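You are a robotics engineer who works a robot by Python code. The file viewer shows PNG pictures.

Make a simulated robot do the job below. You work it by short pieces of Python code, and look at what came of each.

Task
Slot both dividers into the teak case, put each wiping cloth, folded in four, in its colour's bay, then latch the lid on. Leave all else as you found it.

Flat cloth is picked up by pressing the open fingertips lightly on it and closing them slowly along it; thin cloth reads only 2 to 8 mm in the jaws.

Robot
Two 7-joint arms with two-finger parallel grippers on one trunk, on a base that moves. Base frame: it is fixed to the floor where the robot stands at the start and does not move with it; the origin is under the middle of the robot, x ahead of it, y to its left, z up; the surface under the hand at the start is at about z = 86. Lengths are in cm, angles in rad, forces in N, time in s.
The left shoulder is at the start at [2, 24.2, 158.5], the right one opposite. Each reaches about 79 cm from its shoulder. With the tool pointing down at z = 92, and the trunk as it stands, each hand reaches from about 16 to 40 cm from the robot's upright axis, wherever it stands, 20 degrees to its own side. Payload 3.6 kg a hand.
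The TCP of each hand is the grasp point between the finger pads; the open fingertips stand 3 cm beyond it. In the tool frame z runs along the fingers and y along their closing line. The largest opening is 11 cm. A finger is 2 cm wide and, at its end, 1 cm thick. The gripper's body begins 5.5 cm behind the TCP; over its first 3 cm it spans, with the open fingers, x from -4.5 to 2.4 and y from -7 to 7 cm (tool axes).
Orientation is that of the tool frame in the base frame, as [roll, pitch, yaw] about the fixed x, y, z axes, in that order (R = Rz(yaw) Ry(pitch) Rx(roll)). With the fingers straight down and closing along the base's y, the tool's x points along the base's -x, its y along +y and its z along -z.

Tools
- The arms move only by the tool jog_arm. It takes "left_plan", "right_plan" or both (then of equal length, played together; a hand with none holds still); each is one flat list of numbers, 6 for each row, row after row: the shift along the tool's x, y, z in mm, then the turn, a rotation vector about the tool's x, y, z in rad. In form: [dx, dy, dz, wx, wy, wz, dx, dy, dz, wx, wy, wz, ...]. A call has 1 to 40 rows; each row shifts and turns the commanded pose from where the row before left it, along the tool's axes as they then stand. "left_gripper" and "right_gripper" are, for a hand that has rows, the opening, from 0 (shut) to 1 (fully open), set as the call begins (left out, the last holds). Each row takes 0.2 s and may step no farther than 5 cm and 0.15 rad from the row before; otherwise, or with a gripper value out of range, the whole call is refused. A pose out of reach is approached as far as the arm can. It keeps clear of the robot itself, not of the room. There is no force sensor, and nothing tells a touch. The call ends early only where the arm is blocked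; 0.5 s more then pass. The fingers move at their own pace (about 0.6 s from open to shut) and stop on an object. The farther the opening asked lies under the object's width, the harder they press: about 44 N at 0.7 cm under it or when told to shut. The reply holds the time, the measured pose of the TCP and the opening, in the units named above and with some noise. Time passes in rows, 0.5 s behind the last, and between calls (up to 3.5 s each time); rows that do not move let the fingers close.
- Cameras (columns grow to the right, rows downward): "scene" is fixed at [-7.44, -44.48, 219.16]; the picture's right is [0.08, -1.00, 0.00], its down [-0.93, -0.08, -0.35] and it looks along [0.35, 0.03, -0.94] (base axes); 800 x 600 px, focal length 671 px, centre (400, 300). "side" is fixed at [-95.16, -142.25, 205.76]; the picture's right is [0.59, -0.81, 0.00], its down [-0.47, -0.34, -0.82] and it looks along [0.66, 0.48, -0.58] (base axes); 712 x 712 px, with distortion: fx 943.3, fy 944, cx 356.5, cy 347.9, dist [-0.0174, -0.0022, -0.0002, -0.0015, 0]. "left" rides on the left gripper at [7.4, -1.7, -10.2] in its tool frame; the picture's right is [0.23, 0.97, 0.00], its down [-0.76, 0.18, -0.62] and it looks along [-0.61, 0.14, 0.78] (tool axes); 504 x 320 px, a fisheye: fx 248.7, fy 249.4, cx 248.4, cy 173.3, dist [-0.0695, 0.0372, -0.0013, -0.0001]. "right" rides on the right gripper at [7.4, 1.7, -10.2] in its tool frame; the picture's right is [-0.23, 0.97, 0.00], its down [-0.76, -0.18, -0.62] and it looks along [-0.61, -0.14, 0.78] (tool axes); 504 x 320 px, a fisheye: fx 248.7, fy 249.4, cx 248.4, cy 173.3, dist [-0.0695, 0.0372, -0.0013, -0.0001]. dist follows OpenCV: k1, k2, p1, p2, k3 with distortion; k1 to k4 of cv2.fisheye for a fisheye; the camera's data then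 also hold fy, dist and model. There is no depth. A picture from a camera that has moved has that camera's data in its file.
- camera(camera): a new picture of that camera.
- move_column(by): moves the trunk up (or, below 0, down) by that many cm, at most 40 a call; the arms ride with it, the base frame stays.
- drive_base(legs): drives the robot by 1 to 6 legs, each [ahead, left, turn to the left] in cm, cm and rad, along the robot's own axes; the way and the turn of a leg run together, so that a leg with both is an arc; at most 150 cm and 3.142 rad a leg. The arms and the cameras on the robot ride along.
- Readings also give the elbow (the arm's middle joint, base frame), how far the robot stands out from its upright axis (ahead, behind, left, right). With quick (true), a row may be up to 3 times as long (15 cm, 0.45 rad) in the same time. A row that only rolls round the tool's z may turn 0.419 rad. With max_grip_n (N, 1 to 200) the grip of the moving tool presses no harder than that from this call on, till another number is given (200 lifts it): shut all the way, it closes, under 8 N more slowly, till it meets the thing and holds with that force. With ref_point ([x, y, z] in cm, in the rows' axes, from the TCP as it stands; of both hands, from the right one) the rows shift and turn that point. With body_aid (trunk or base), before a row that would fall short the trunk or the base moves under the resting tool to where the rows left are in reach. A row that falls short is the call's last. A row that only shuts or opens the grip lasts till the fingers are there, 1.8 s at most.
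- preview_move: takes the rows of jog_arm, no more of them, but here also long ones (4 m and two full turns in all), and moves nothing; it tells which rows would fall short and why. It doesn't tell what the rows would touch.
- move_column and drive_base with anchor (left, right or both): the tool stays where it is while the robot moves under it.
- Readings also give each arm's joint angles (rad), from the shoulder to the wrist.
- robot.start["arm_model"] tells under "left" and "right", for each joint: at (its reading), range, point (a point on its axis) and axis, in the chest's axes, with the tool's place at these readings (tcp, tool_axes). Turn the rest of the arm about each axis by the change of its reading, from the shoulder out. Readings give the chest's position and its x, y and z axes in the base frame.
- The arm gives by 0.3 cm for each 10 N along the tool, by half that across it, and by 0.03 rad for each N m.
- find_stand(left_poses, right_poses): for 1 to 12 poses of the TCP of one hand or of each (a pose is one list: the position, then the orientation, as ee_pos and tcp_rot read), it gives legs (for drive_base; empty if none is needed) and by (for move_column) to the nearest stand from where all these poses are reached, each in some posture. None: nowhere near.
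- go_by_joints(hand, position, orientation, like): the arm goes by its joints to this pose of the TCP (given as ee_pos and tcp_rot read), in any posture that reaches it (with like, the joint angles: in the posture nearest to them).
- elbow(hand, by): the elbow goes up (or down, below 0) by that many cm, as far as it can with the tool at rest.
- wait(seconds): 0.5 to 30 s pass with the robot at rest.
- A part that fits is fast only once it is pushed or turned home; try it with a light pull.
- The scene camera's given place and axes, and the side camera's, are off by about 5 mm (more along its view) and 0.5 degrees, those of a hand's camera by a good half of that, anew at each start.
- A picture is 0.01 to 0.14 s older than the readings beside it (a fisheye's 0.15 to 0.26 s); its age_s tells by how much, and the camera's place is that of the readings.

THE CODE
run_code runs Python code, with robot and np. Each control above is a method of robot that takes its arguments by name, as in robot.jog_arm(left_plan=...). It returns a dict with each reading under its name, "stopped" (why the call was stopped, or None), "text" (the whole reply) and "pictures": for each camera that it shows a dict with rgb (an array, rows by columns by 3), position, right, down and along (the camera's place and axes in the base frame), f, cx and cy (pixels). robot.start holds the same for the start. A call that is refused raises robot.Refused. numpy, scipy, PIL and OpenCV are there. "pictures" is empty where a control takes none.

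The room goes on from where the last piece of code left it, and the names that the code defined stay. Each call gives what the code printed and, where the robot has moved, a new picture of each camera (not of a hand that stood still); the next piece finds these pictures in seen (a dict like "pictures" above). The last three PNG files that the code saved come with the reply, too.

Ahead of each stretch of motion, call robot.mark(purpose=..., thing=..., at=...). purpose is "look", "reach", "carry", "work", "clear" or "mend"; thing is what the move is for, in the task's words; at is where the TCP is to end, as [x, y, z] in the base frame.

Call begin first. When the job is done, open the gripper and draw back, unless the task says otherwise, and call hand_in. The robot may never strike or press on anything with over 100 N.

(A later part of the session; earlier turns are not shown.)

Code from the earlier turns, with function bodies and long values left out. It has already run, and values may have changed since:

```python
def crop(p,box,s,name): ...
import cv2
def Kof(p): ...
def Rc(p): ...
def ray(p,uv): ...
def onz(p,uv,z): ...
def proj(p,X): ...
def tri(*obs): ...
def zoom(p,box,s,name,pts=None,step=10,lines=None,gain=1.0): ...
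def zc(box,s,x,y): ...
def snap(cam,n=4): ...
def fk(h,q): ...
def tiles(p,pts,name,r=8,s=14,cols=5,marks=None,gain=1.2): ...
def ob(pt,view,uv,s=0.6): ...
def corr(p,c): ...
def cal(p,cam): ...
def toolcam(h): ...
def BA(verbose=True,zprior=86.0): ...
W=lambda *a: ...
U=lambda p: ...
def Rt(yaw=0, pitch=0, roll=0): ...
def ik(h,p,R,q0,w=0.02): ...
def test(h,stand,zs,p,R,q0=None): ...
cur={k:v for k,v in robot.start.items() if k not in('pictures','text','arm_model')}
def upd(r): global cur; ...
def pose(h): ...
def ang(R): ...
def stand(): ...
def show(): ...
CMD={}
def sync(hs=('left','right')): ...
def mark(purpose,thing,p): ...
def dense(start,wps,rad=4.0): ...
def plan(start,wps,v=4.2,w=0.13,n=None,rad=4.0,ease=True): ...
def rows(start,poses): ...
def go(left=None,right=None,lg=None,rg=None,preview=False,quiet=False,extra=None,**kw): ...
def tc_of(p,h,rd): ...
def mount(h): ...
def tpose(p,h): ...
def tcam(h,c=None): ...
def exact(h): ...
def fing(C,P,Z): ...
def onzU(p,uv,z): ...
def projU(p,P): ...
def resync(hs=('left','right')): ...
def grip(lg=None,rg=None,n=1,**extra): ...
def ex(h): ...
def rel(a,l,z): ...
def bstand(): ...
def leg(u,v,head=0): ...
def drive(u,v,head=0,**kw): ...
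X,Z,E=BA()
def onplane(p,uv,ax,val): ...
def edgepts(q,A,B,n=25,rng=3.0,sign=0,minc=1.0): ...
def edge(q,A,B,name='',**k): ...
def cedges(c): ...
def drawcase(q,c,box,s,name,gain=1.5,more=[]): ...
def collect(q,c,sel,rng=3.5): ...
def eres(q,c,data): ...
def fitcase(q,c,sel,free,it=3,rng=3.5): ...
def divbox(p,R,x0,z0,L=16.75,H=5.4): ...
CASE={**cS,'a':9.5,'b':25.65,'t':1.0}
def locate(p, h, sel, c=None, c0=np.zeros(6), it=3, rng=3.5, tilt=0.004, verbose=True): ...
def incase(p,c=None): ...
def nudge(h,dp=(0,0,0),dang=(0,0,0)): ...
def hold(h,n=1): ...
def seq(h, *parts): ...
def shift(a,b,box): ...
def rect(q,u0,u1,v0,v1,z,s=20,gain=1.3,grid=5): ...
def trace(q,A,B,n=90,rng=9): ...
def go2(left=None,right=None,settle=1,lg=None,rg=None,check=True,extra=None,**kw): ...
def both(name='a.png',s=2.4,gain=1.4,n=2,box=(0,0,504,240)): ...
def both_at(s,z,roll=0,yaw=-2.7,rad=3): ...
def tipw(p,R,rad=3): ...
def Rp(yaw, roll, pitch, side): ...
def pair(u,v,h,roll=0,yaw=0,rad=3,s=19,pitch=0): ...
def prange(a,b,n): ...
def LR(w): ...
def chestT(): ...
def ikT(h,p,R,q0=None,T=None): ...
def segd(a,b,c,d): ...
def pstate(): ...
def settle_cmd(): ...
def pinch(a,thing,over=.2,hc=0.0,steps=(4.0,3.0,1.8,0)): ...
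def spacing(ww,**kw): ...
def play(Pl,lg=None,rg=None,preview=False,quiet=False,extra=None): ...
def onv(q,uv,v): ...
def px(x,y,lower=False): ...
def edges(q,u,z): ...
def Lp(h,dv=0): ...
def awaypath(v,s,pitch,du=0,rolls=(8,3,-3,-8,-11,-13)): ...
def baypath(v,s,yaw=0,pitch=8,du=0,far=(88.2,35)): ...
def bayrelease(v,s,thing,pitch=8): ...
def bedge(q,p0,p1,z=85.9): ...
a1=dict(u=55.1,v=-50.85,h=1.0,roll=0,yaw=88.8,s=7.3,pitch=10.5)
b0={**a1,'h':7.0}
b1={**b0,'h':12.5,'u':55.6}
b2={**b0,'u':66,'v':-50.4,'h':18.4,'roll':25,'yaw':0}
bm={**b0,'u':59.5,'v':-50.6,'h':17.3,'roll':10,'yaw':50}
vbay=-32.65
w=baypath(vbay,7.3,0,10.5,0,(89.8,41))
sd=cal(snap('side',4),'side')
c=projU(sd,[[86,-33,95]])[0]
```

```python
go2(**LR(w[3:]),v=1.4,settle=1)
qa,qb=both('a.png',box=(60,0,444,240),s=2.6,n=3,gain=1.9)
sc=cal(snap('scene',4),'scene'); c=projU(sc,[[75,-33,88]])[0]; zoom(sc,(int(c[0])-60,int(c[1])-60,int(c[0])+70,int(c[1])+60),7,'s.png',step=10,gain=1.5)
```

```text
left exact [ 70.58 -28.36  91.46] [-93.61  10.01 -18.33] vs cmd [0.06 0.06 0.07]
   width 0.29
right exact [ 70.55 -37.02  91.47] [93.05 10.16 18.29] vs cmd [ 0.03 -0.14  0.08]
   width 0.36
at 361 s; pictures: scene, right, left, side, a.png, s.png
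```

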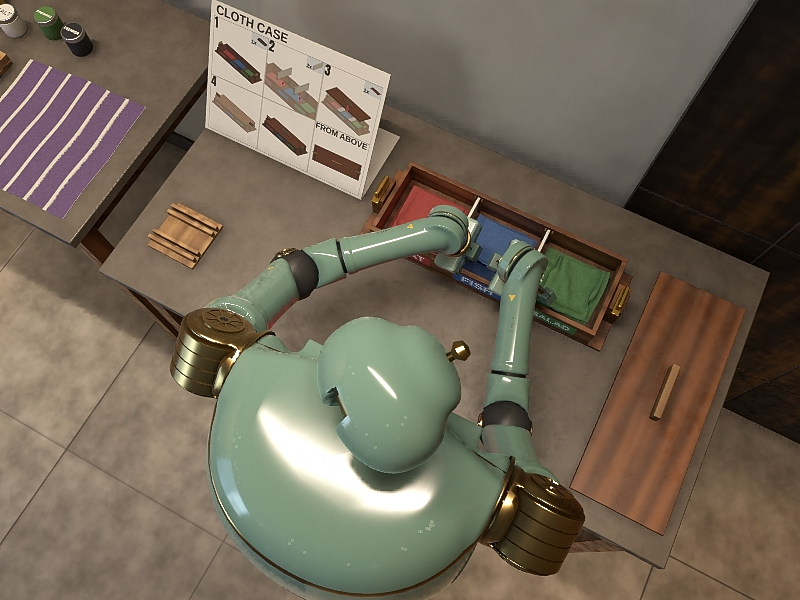

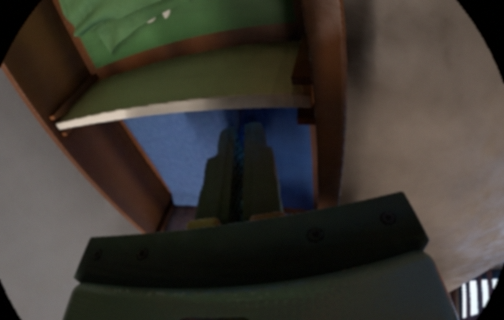

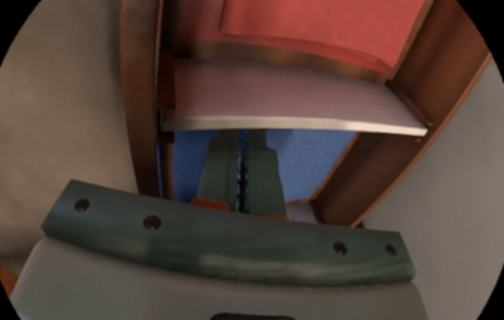

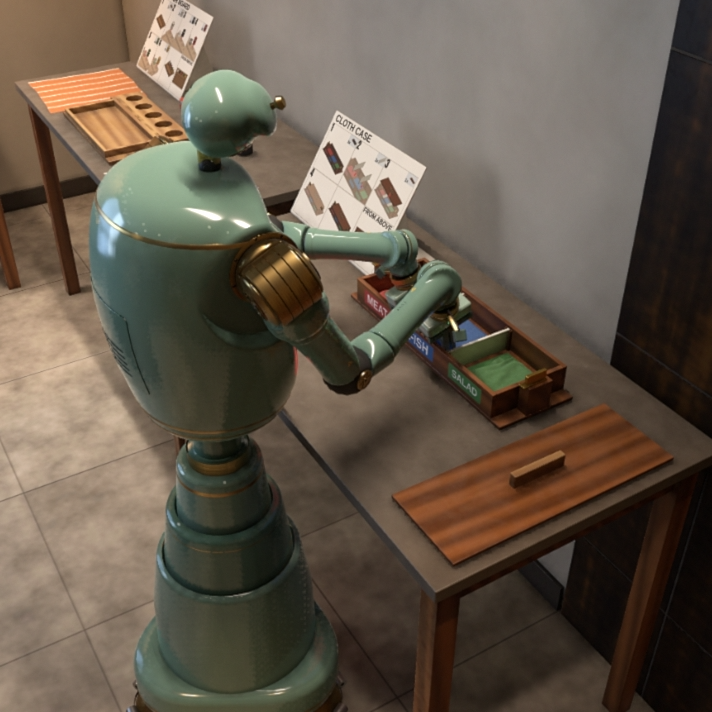

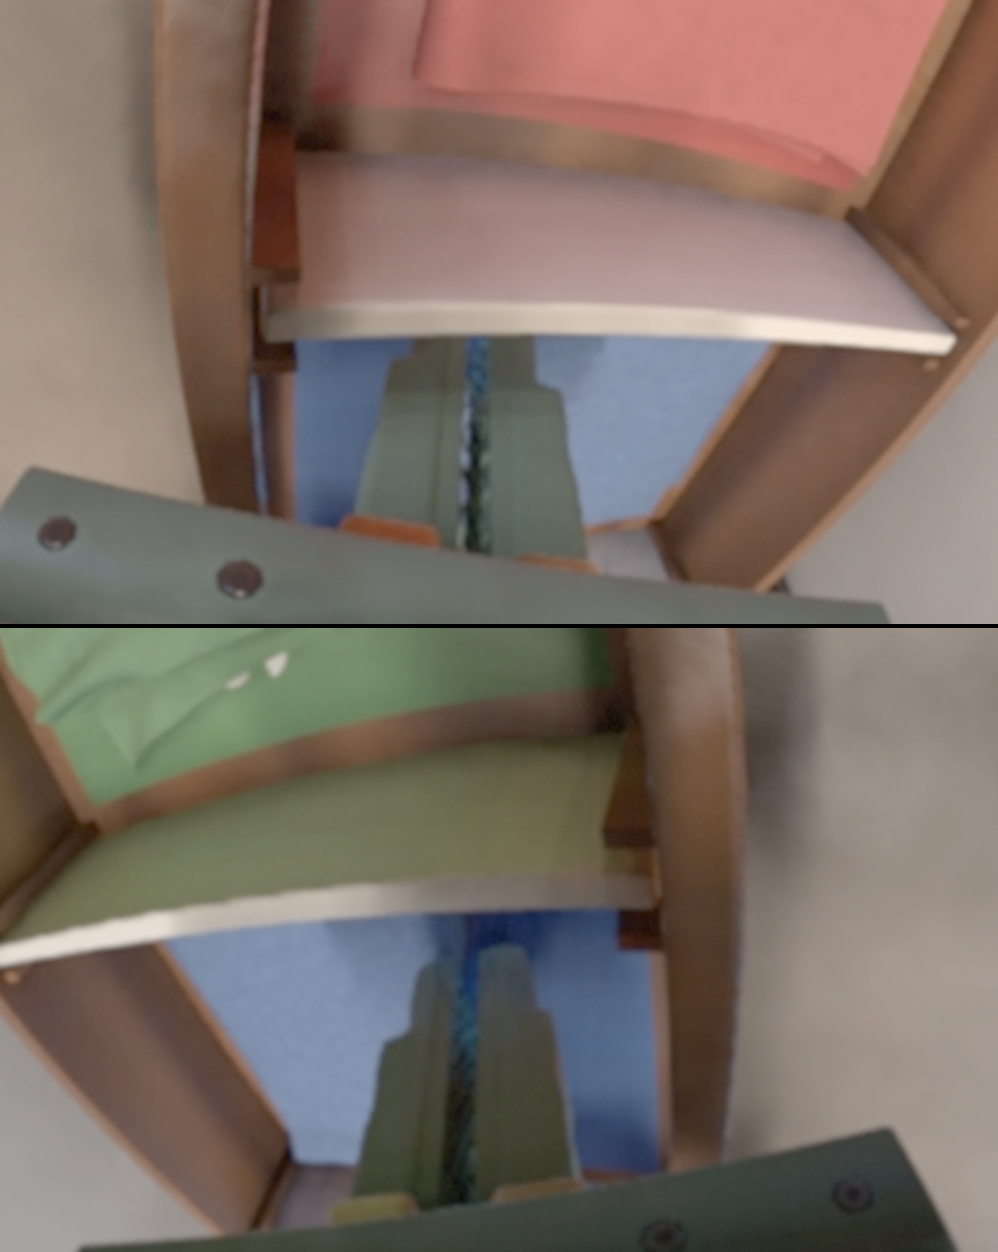

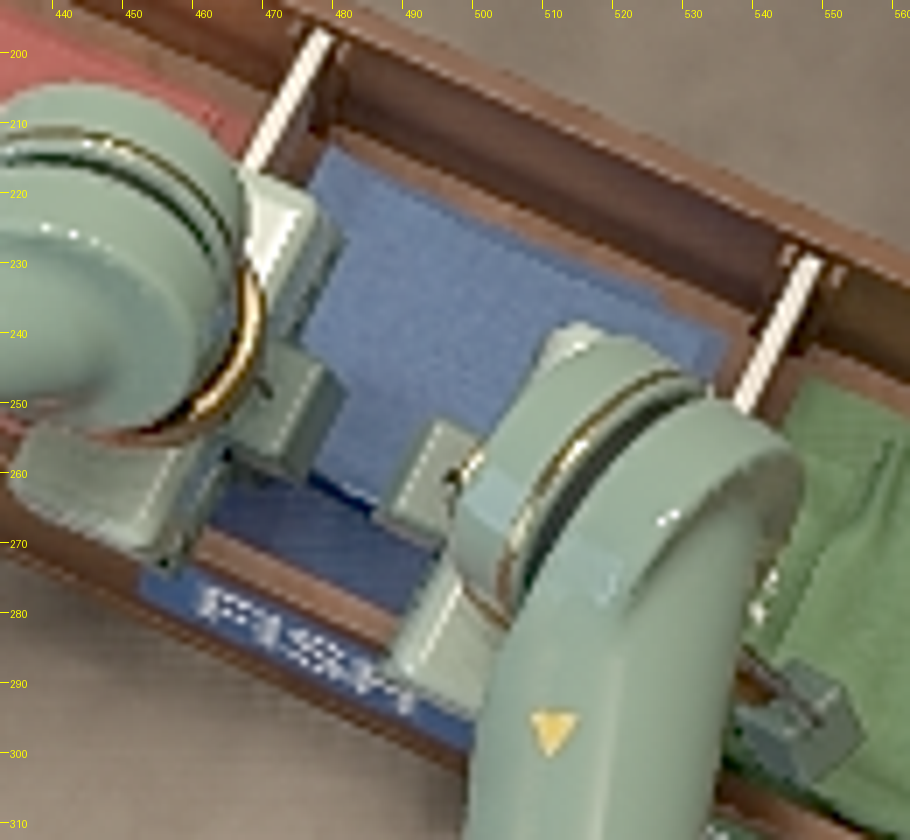

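```python
bayrelease(vbay,7.3,'blue cloth',pitch=10.5)
qa,qb=both('a.png',box=(60,0,444,240),s=2.6,n=3,gain=1.9)
sc=cal(snap('scene',8),'scene'); sd=cal(snap('side',8),'side')
for k in ['lid1','lid2','lid3','lid4','h1','h2','h3','h4']: print(k,U(X[k]))
zoom(sd,(380,390,690,575),4,'t.png',step=20,gain=1.5,pts=np.array([proj(sd,X[k]) for k in ['lid1','lid2','lid3','lid4','h1','h2','h3','h4']]))
zoom(sc,(555,255,765,550),4,'s.png',step=20,gain=1.4,pts=np.array([proj(sc,X[k]) for k in ['lid1','lid2','lid3','lid4','h1','h2','h3','h4']]))
```

```text
left exact [ 70.07 -26.57 100.73] [-89.93   1.76  -0.21] vs cmd [ 0.07 -0.03  0.03]
   width 1.4
right exact [ 70.07 -38.87 100.7 ] [89.87  2.    0.  ] vs cmd [ 0.07 -0.1   0.01]
   width 1.32
lid1 [ 88.76 -66.66  86.7 ]
lid2 [ 88.76 -85.55  86.7 ]
lid3 [ 37.73 -85.64  86.71]
lid4 [ 37.67 -66.79  86.7 ]
h1 [ 69.01 -75.45  89.82]
h2 [ 69.01 -76.83  89.82]
h3 [ 57.22 -76.87  89.83]
h4 [ 57.16 -75.54  89.83]
at 363 s; pictures: scene, right, left, side, a.png, t.png, s.png
```

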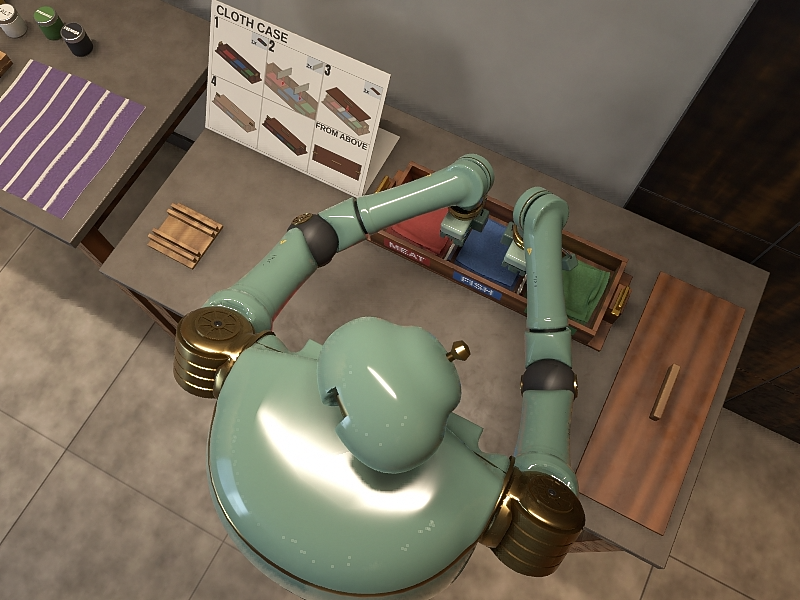

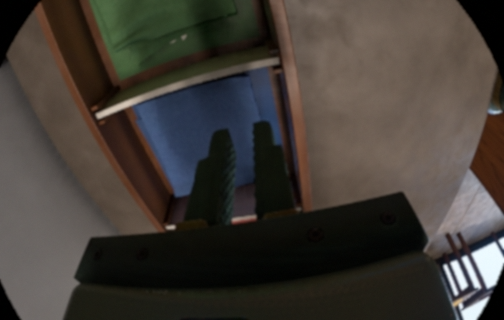

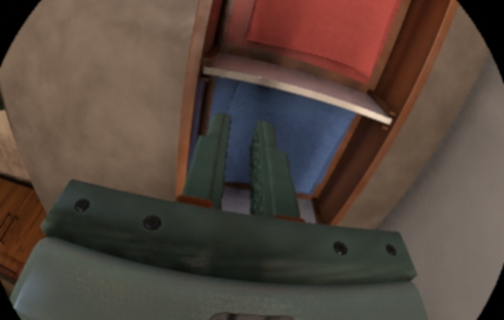

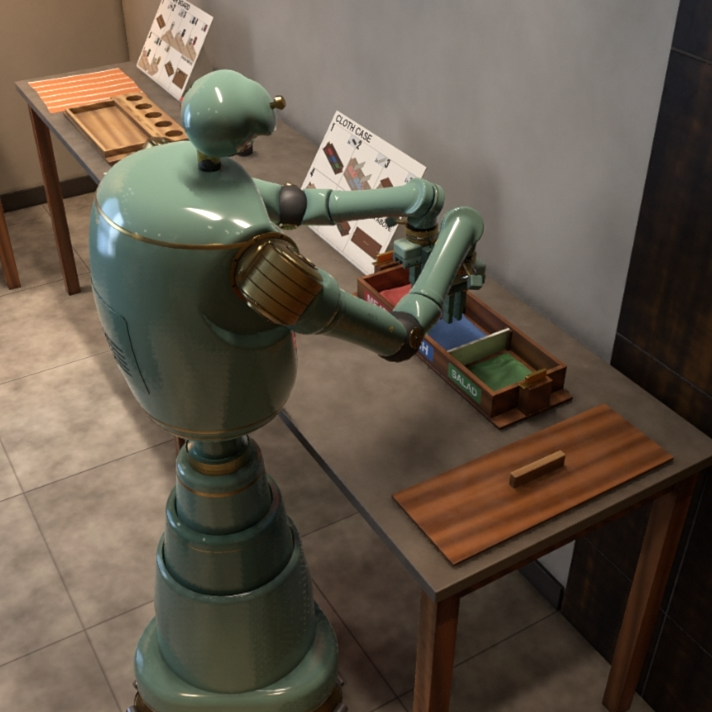

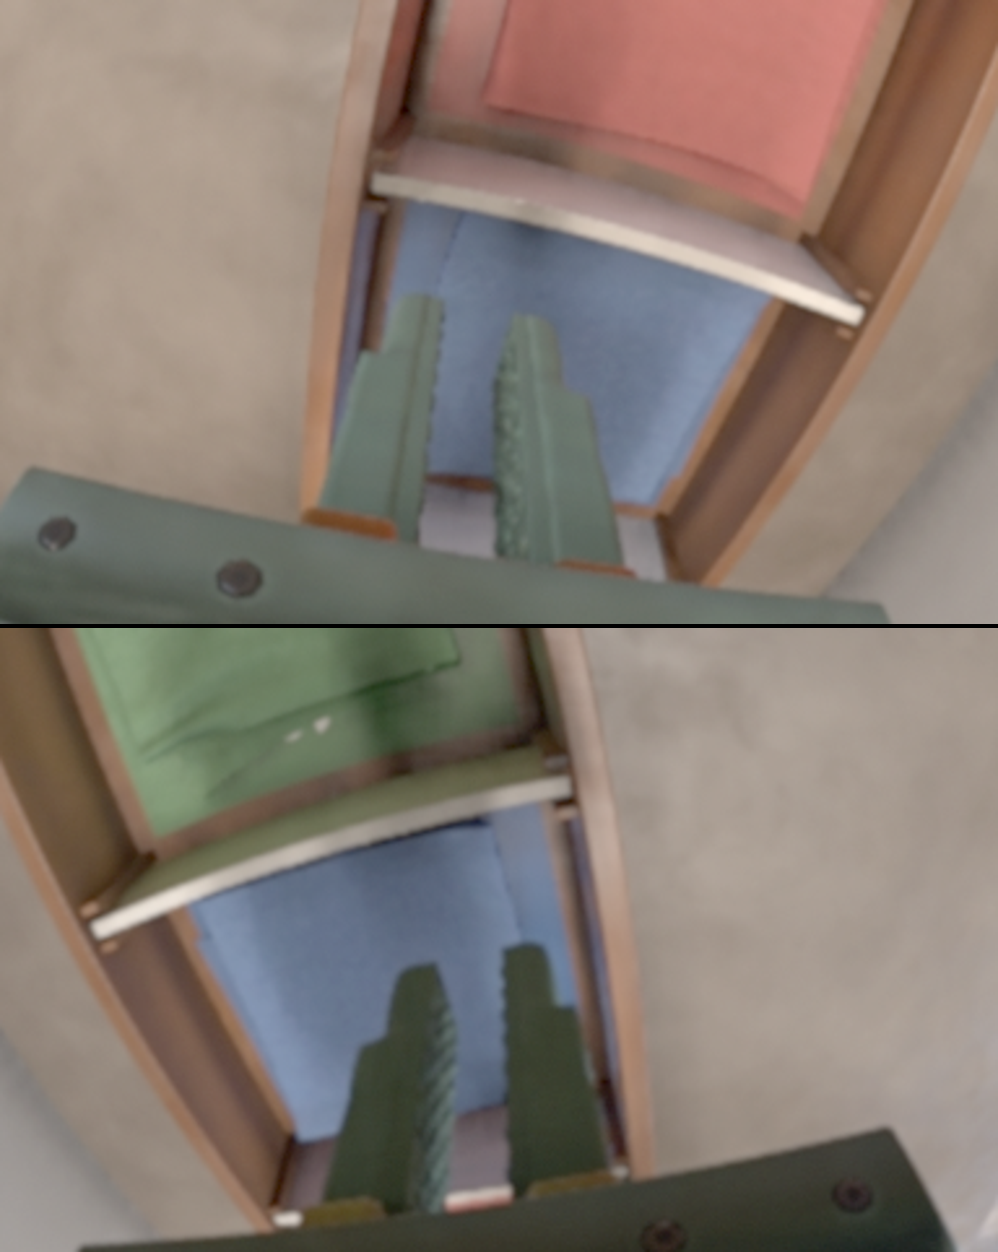

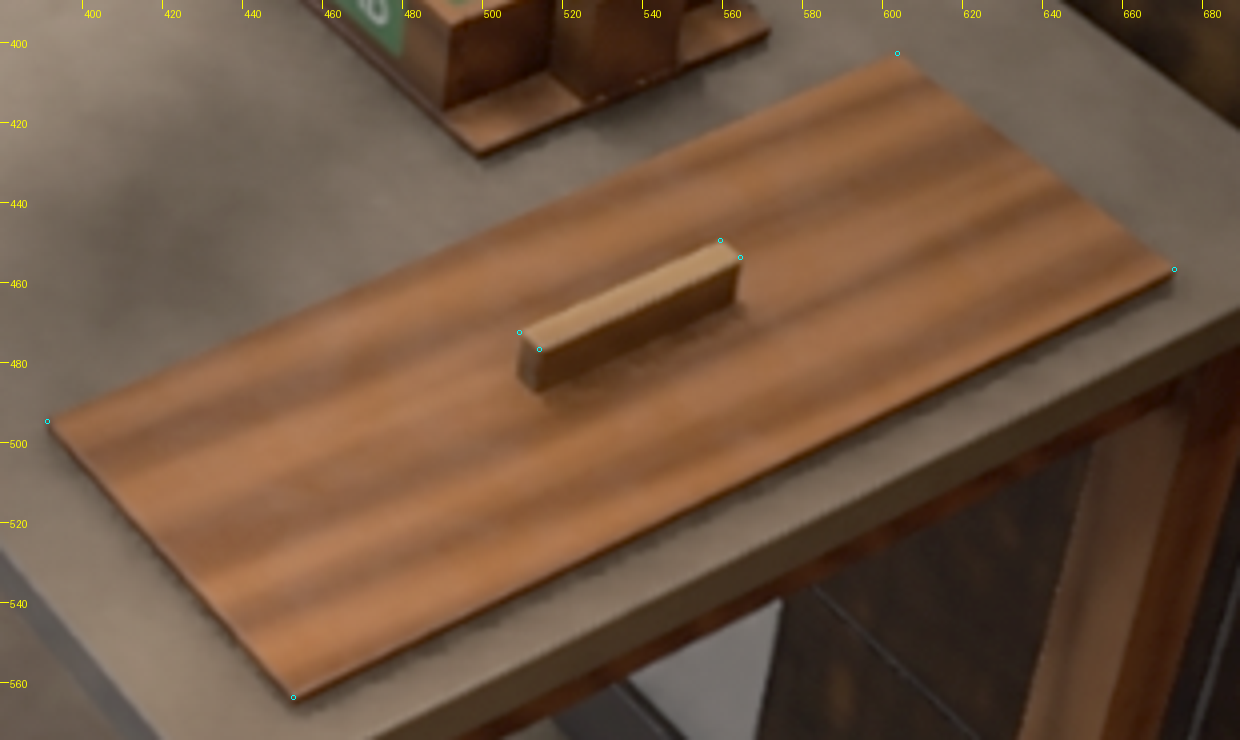

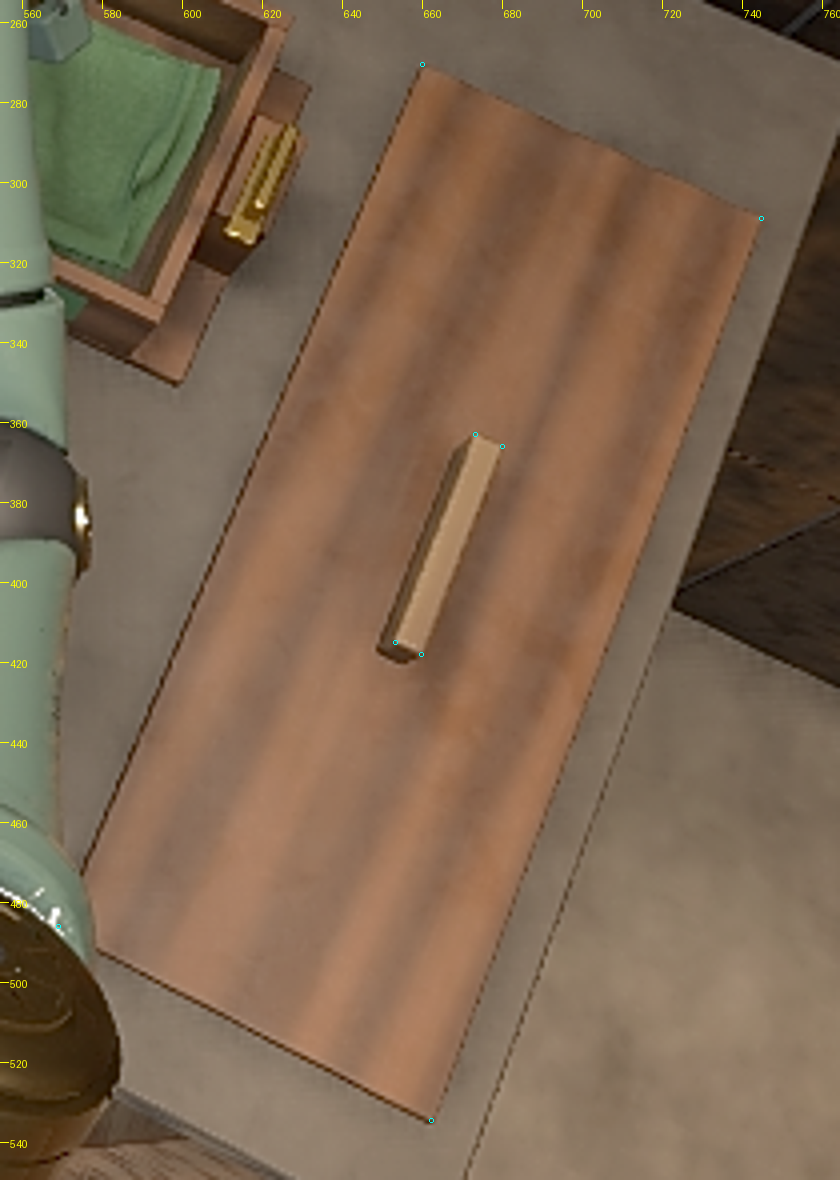

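```python
LC=np.mean([U(X[k]) for k in ['lid1','lid2','lid3','lid4']],0); HC=np.mean([U(X[k]) for k in ['h1','h2','h3','h4']],0); print(LC,HC)
def lidplan(pitch,y0=180,dv=0,du=0):
    o=np.array([du,dv,0])
    return [tipw(np.array((67,-52,99))+o*0,Rt((90+y0)/2,pitch/2),5),tipw(np.array((63.15,-76.17,93))+o,Rt(y0,pitch),3),tipw(np.array((63.15,-76.17,87.2))+o,Rt(y0,pitch),0),
      tipw(np.array((63.15,-76.17,100))+o,Rt(y0,pitch),3),tipw(np.array((70,-50,100))+o,Rt((90+y0)/2,pitch),3),tipw(np.array((75.23,-33.2,100))+o,Rt(90,pitch),1),tipw(np.array((75.23,-33.2,93.3))+o,Rt(90,pitch),0)]
Lpark=[tipw((70,-12,100),Rt(-70),4),tipw((66,2,100),Rt(-60),0)]
for pitch in (0,12):
  for y0 in (180,0):
    ww=lidplan(pitch,y0); N=len(plan(CMD['right'],ww,v=12,w=.4))
    Pl={'right':plan(CMD['right'],ww,n=N,v=12,w=.4)}; Ll=plan(CMD['left'],Lpark,v=12,w=.4); Pl['left']=Ll+[Ll[-1]]*(N-len(Ll))
    print(pitch,y0); play(Pl,preview=True)
    q=None
    for p,R,_ in ww:
        q,e,el=ikT('right',p,R,q); print('   ',np.round(q,2),round(float(e),2),el[3].round(1))
```

```text
[ 63.23 -76.16  86.7 ] [ 63.1  -76.17  89.83]
0 180
12 rows: every row is in reach
    [ 0.84  0.41 -0.66  1.61  2.85  2.63  0.38] 0.0 [ 44.7 -67.6 111.4]
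    [ 0.46  0.63 -0.07  1.51  2.85  2.42 -0.9 ] 0.0 [ 35.  -75.1 108.4]
    [ 0.42  0.51  0.    1.39  2.84  2.21 -0.88] 0.0 [ 34.6 -72.2 106.2]
    [ 0.57  0.76 -0.15  1.61  2.85  2.66 -0.96] 0.0 [ 36.1 -78.1 112.1]
    [ 0.86  0.21 -0.5   1.45  2.41  2.85  0.02] 0.0 [ 46.2 -61.9 110.9]
    [ 1.13 -0.36 -0.23  0.67  2.38  2.22  1.21] 0.0 [ 49.  -45.2 119.2]
    [ 1.13 -0.39 -0.11  0.42  2.47  1.86  1.38] 0.0 [ 48.9 -44.7 119.5]
0 0
12 rows: every row is in reach
    [ 0.78  0.33 -0.54  1.61  2.52  2.85  1.67] 0.0 [ 44.1 -65.5 109.7]
    [0.47 0.45 0.13 1.51 2.45 2.61 1.91] 0.0 [ 36.1 -70.9 106.2]
    [0.45 0.32 0.24 1.39 2.48 2.33 1.99] 0.0 [ 36.  -67.4 104.4]
    [ 0.56  0.69 -0.08  1.61  2.63  2.81  1.98] 0.0 [ 36.5 -76.7 110.9]
    [ 0.89  0.26 -0.58  1.45  2.61  2.73  1.76] 0.0 [ 46.5 -63.2 111.7]
    [ 1.17 -0.26 -0.55  0.67  2.77  2.18  1.36] 0.0 [ 50.1 -47.4 119.7]
    [ 1.16 -0.32 -0.46  0.42  2.82  1.85  1.47] 0.0 [ 49.5 -45.8 119.6]
12 180
12 rows: every row is in reach
    [ 0.84  0.38 -0.59  1.53  2.85  2.69  0.28] 0.0 [ 44.9 -67.  111.3]
    [ 0.67  0.67 -0.31  1.27  2.85  2.57 -0.99] 0.0 [ 39.  -75.6 111.7]
    [ 0.62  0.55 -0.22  1.13  2.84  2.35 -0.94] 0.0 [ 39.  -72.8 109.4]
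    [ 0.8   0.8  -0.45  1.37  2.85  2.82 -1.08] 0.0 [ 39.5 -78.5 115.7]
    [ 0.92  0.21 -0.45  1.27  2.59  2.85 -0.02] 0.0 [ 47.3 -62.2 112.4]
    [ 1.03 -0.32 -0.12  0.87  2.46  2.25  1.13] 0.0 [ 48.2 -46.8 116.2]
    [ 0.99 -0.34 -0.03  0.7   2.52  1.95  1.23] 0.0 [ 47.5 -46.3 115.3]
12 0
12 rows: every row is in reach
    [ 0.67  0.26 -0.36  1.69  2.39  2.85  1.55] 0.0 [ 42.  -63.8 107.2]
    [0.38 0.24 0.4  1.7  2.39 2.43 1.84] 0.0 [ 34.3 -65.4 103. ]
    [0.37 0.13 0.5  1.58 2.46 2.14 1.9 ] 0.0 [ 34.1 -62.2 102.1]
    [0.41 0.52 0.21 1.8  2.52 2.69 1.93] 0.0 [ 34.2 -72.9 106.4]
    [ 0.7   0.18 -0.31  1.63  2.55  2.62  1.7 ] 0.0 [ 43.  -61.7 107.5]
    [ 1.05 -0.22 -0.35  0.87  2.73  2.2   1.26] 0.0 [ 49.1 -49.1 116.3]
    [ 1.   -0.26 -0.26  0.7   2.77  1.93  1.32] 0.0 [ 48.2 -48.1 115.2]
at 363 s; pictures: scene, side
```

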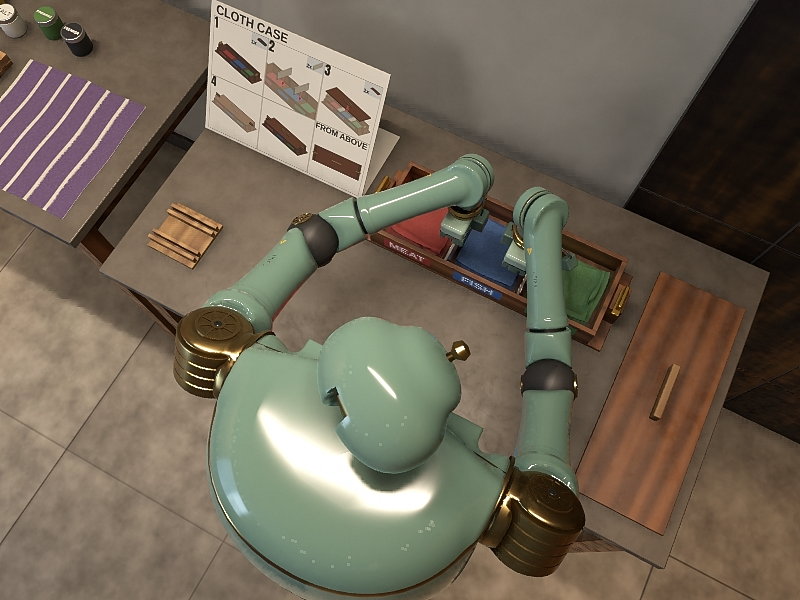

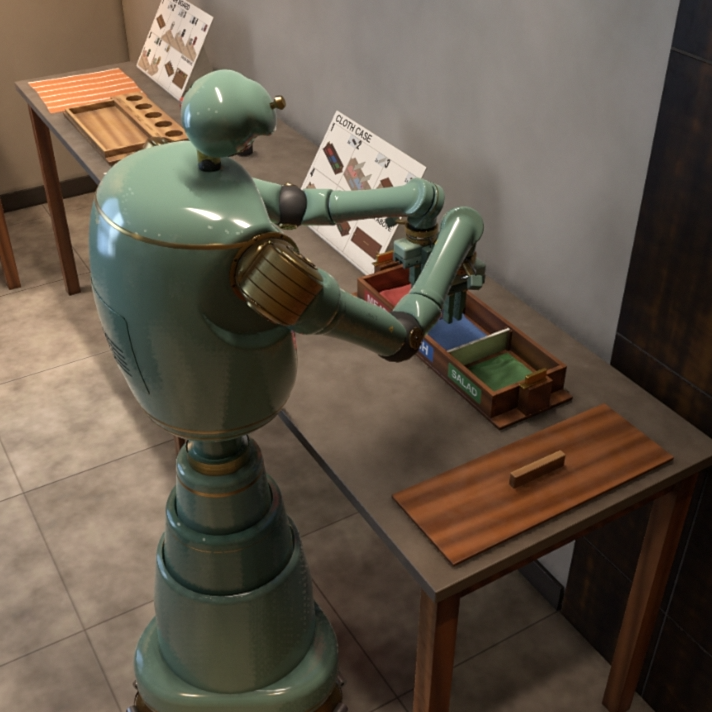

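```python
settle_cmd()
PL=10
Rw=[tipw((68.5,-50,99.5),Rt(120,4),5),tipw((64.5,-70,98),Rt(165,8),5),tipw((63.15,-76.17,91.8),Rt(180.1,PL),0)]
Lw=[tipw((71.5,-14,100.5),Rt(-135,-2),5),tipw((73.0,-2.0,101.5),Rt(-180,-4),0)]
mark('reach','lid',(63.7,-76.2,90.3))
go2(left=Lw,right=Rw,lg=3.0,rg=4.0,settle=2,v=4,w=.14); show()
qa,qb=both('a.png',box=(0,0,504,240),s=2.2,n=5,gain=1.7)
sc=cal(snap('scene',6),'scene'); c=projU(sc,[[75,-33,88]])[0]; zoom(sc,(350,150,650,360),4,'s.png',step=20,gain=1.4)
```

```text
left exact [ 72.8   -1.81 104.46] [-179.93   -3.67   -0.35] vs cmd [ 0.03  0.19 -0.23]
   width 2.96
right exact [ 63.9  -76.26  94.88] [-179.52   10.13    0.17] vs cmd [ 0.2  -0.09 -0.07]
   width 4.04
left [ 72.88  -1.73 104.48] [-179.99   -3.61   -0.26] w 2.96 q [ 0.94  0.55 -0.56  1.37  1.72 -2.4  -1.87] elb [ 44.91   6.35 114.61]
right [ 63.8  -76.2   94.88] [-179.47   10.03    0.09] w 4.04 q [ 0.61  0.6  -0.18  1.29  2.72  2.57 -1.06] elb [ 38.67 -74.32 109.87]
chest [ 20.36 -32.77 130.71] head 0.10 t 366.7
at 367 s; pictures: scene, right, left, side, a.png, s.png
```

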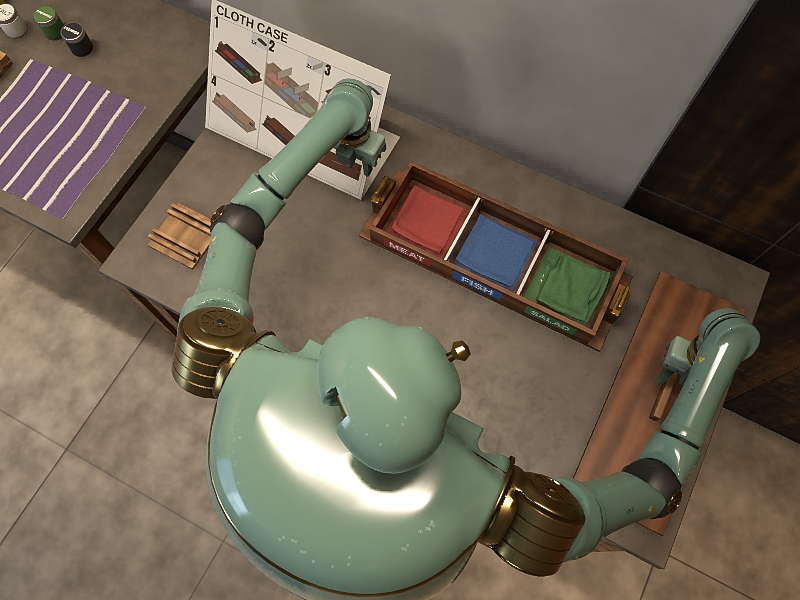

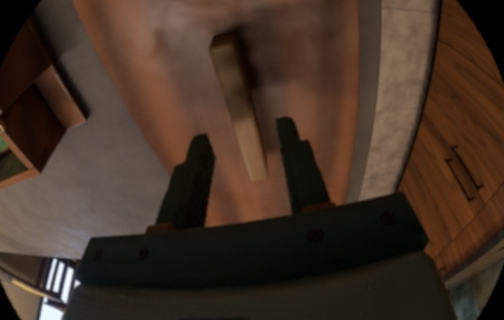

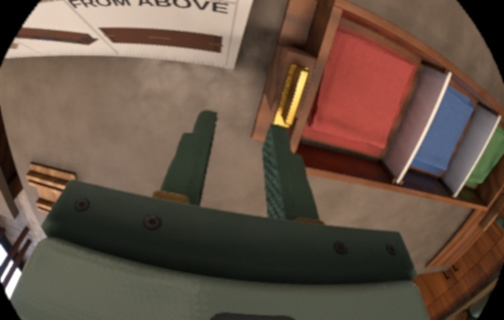

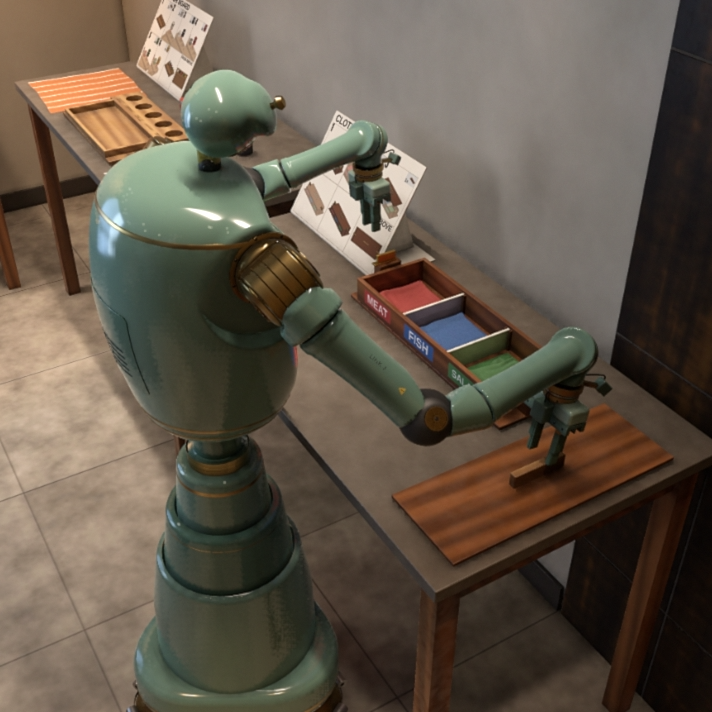

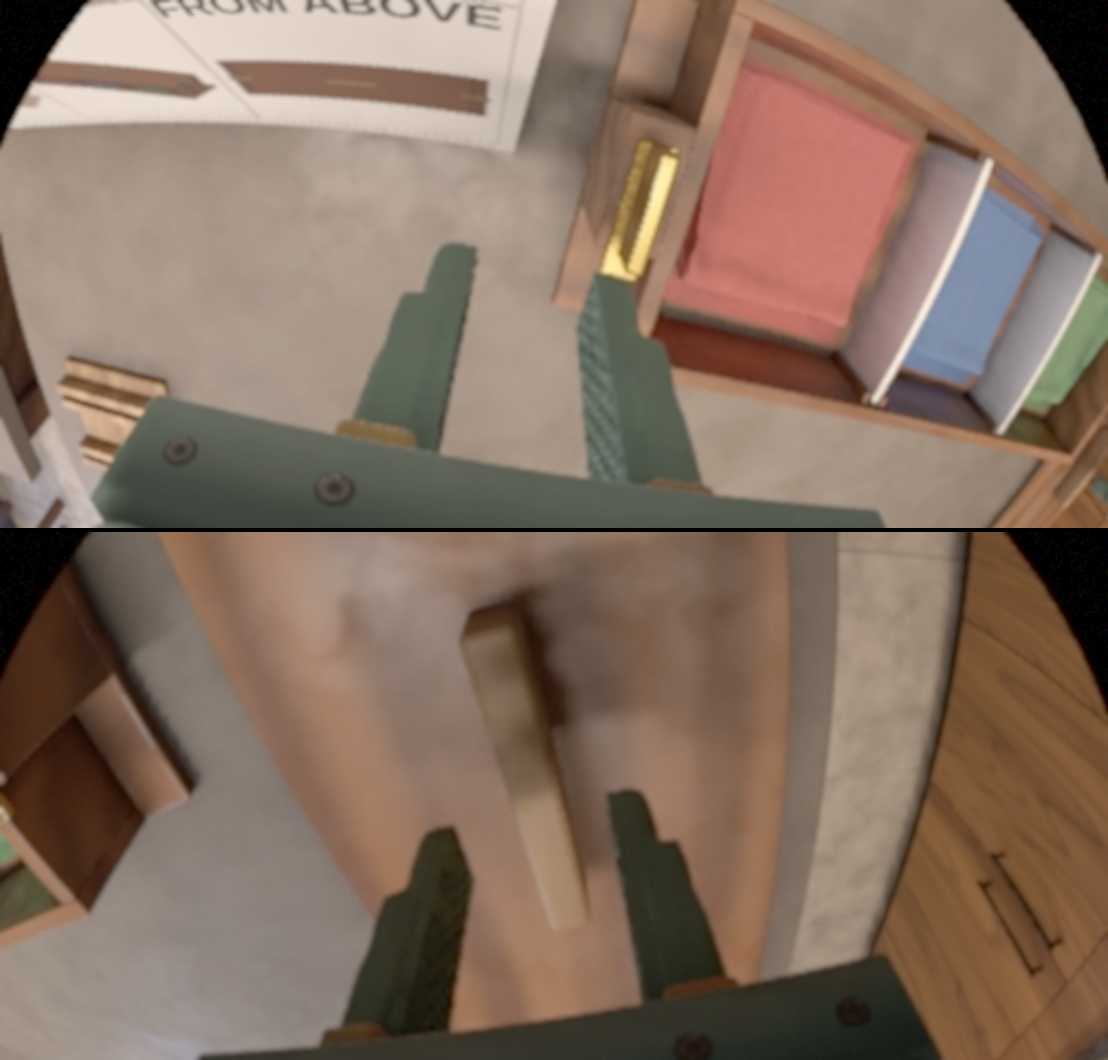

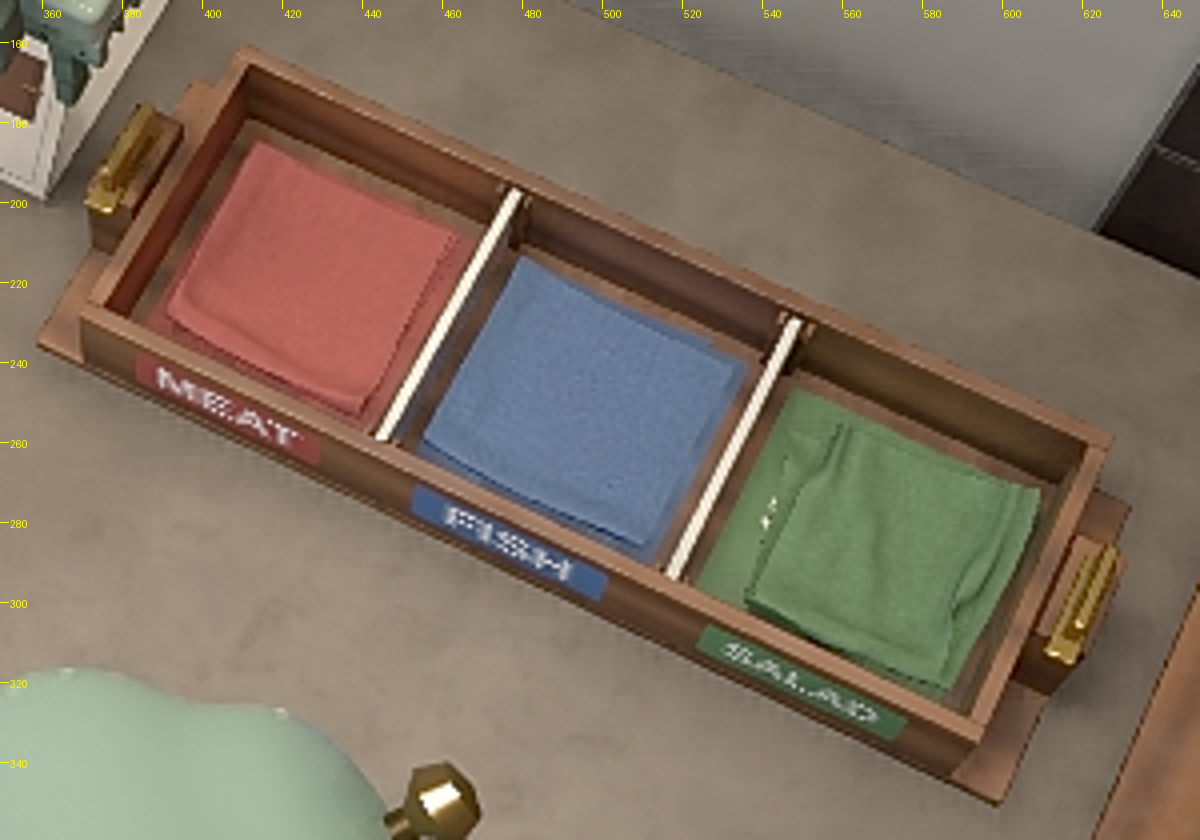

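```python
qa=cal(snap('left',8),'left'); qb=cal(snap('right',8),'right')
rect(qb,54,72,-88,-64,89.83,s=40,gain=1.7,grid=1).crop((330,0,650,720)).save('b.png')
def prof(q,P0,P1,n=300):
    P=np.linspace(P0,P1,n); uv=projU(q,P).astype(np.float32)
    return P,cv2.remap(q['rgb'],uv[None,:,0],uv[None,:,1],cv2.INTER_CUBIC)[0].astype(float)
def step(q,P0,P1,f=lambda a:(a[:,0]-a[:,2])/(a.sum(1)+1),k=9):
    P,a=prof(q,P0,P1); g=np.convolve(f(a),np.ones(k)/k,'valid'); d=np.abs(g[k:]-g[:-k]); i=np.argmax(d); return P[i+k].round(2)
for u_ in (56,60,64,68,71):
    print(u_,step(qb,(u_,-65.2,86.7),(u_,-68.2,86.7)),step(qb,(u_,-84.3,86.7),(u_,-87,86.7)))
zoom(qb,(190,15,290,195),6,'a.png',step=10,gain=1.6,pts=np.array([proj(qb,X[k]) for k in ['h1','h2','h3','h4']]))
drawcase(qa,CASE,(235,0,375,165),6.5,'t.png',gain=1.3)
```

```text
56 [ 56.   -66.96  86.7 ] [ 56.   -85.81  86.7 ]
60 [ 60.   -66.66  86.7 ] [ 60.   -85.84  86.7 ]
64 [ 64.  -66.6  86.7] [ 64.   -85.83  86.7 ]
68 [ 68.   -66.65  86.7 ] [ 68.   -85.86  86.7 ]
71 [ 71.   -66.55  86.7 ] [ 71.   -84.38  86.7 ]
at 367 s; pictures: b.png, a.png, t.png
```

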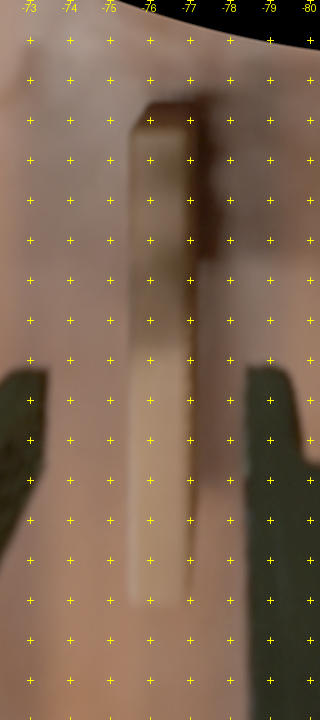

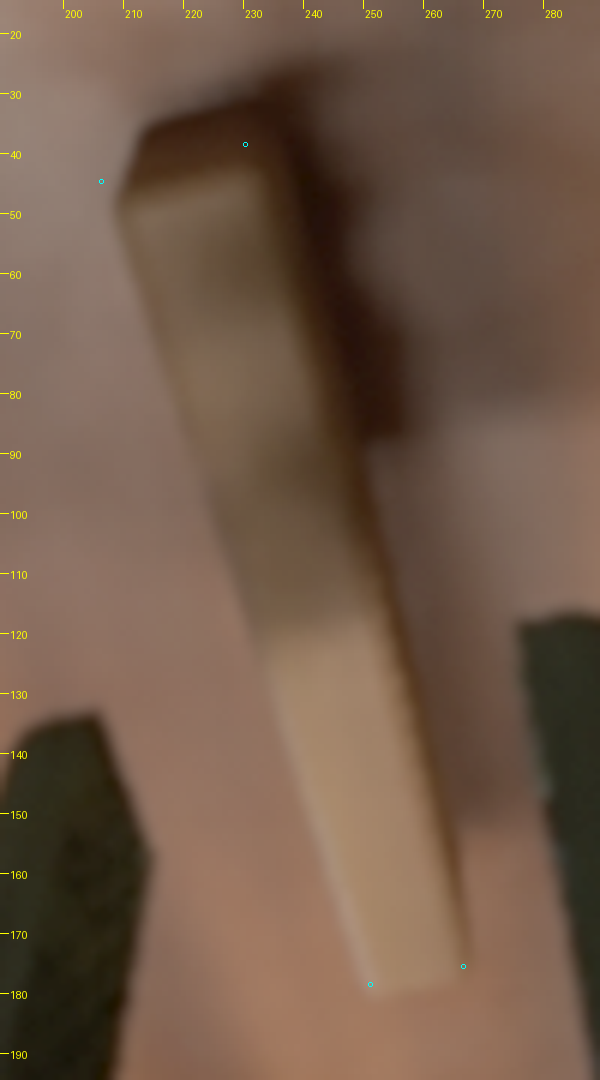

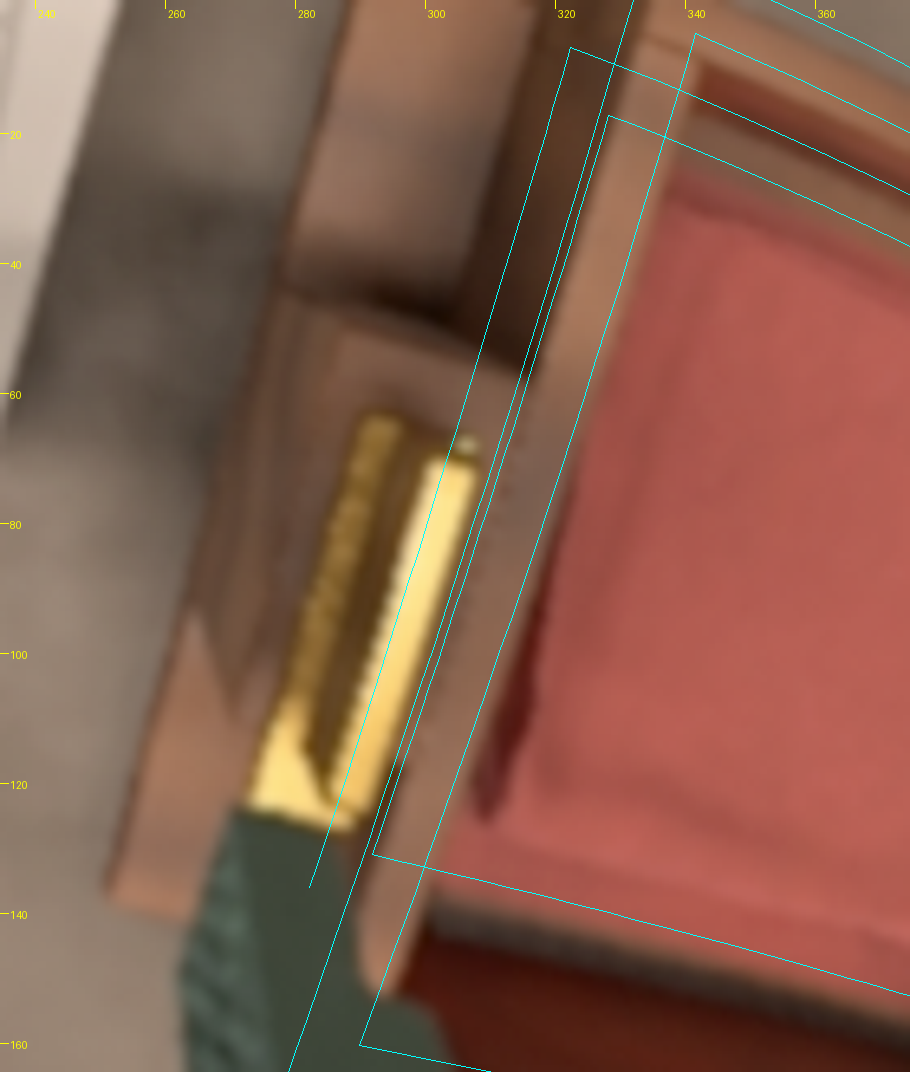

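```python
CMD['right']=exact('right')
mark('reach','lid',(63.2,-76.2,90.4))
go2(right=[tipw((62.68,-76.22,87.3),Rt(180.15,PL),0)],v=2.0,settle=0)
play({'right':hold('right',2)},rg=0)
Gp,GR=ex('right'); print(cur['right_width'])
qb=cal(snap('right',6),'right'); sc=cal(snap('scene',6),'scene'); sd=cal(snap('side',6),'side')
for u_ in (56,60,64,68):
    print(u_,step(qb,(u_,-65.2,86.7),(u_,-68.2,86.7)),step(qb,(u_,-84.3,86.7),(u_,-87,86.7)))
pts=lambda q:np.array([proj(q,X[k]) for k in ['lid1','lid2','lid3','lid4']])
zoom(sd,(380,390,690,575),4,'t.png',step=20,gain=1.5,pts=pts(sd))
```

```text
right exact [ 63.07 -76.19  90.44] [179.83   9.86  -0.31] vs cmd [-0.16  0.03 -0.01]
   width 4.04
right at [ 63.08 -76.27  90.33] [179.96   9.85   0.02] err [-0.16 -0.05 -0.12] w 1.57
right exact [ 62.98 -76.29  90.4 ] [179.86   9.96  -0.21] vs cmd [-0.26 -0.07 -0.06]
1.57
56 [ 56.   -66.86  86.7 ] [ 56.   -85.94  86.7 ]
60 [ 60.   -66.68  86.7 ] [ 60.   -85.87  86.7 ]
64 [ 64.   -66.65  86.7 ] [ 64.   -85.93  86.7 ]
68 [ 68.   -66.65  86.7 ] [ 68.   -85.94  86.7 ]
at 369 s; pictures: scene, right, side, t.png
```

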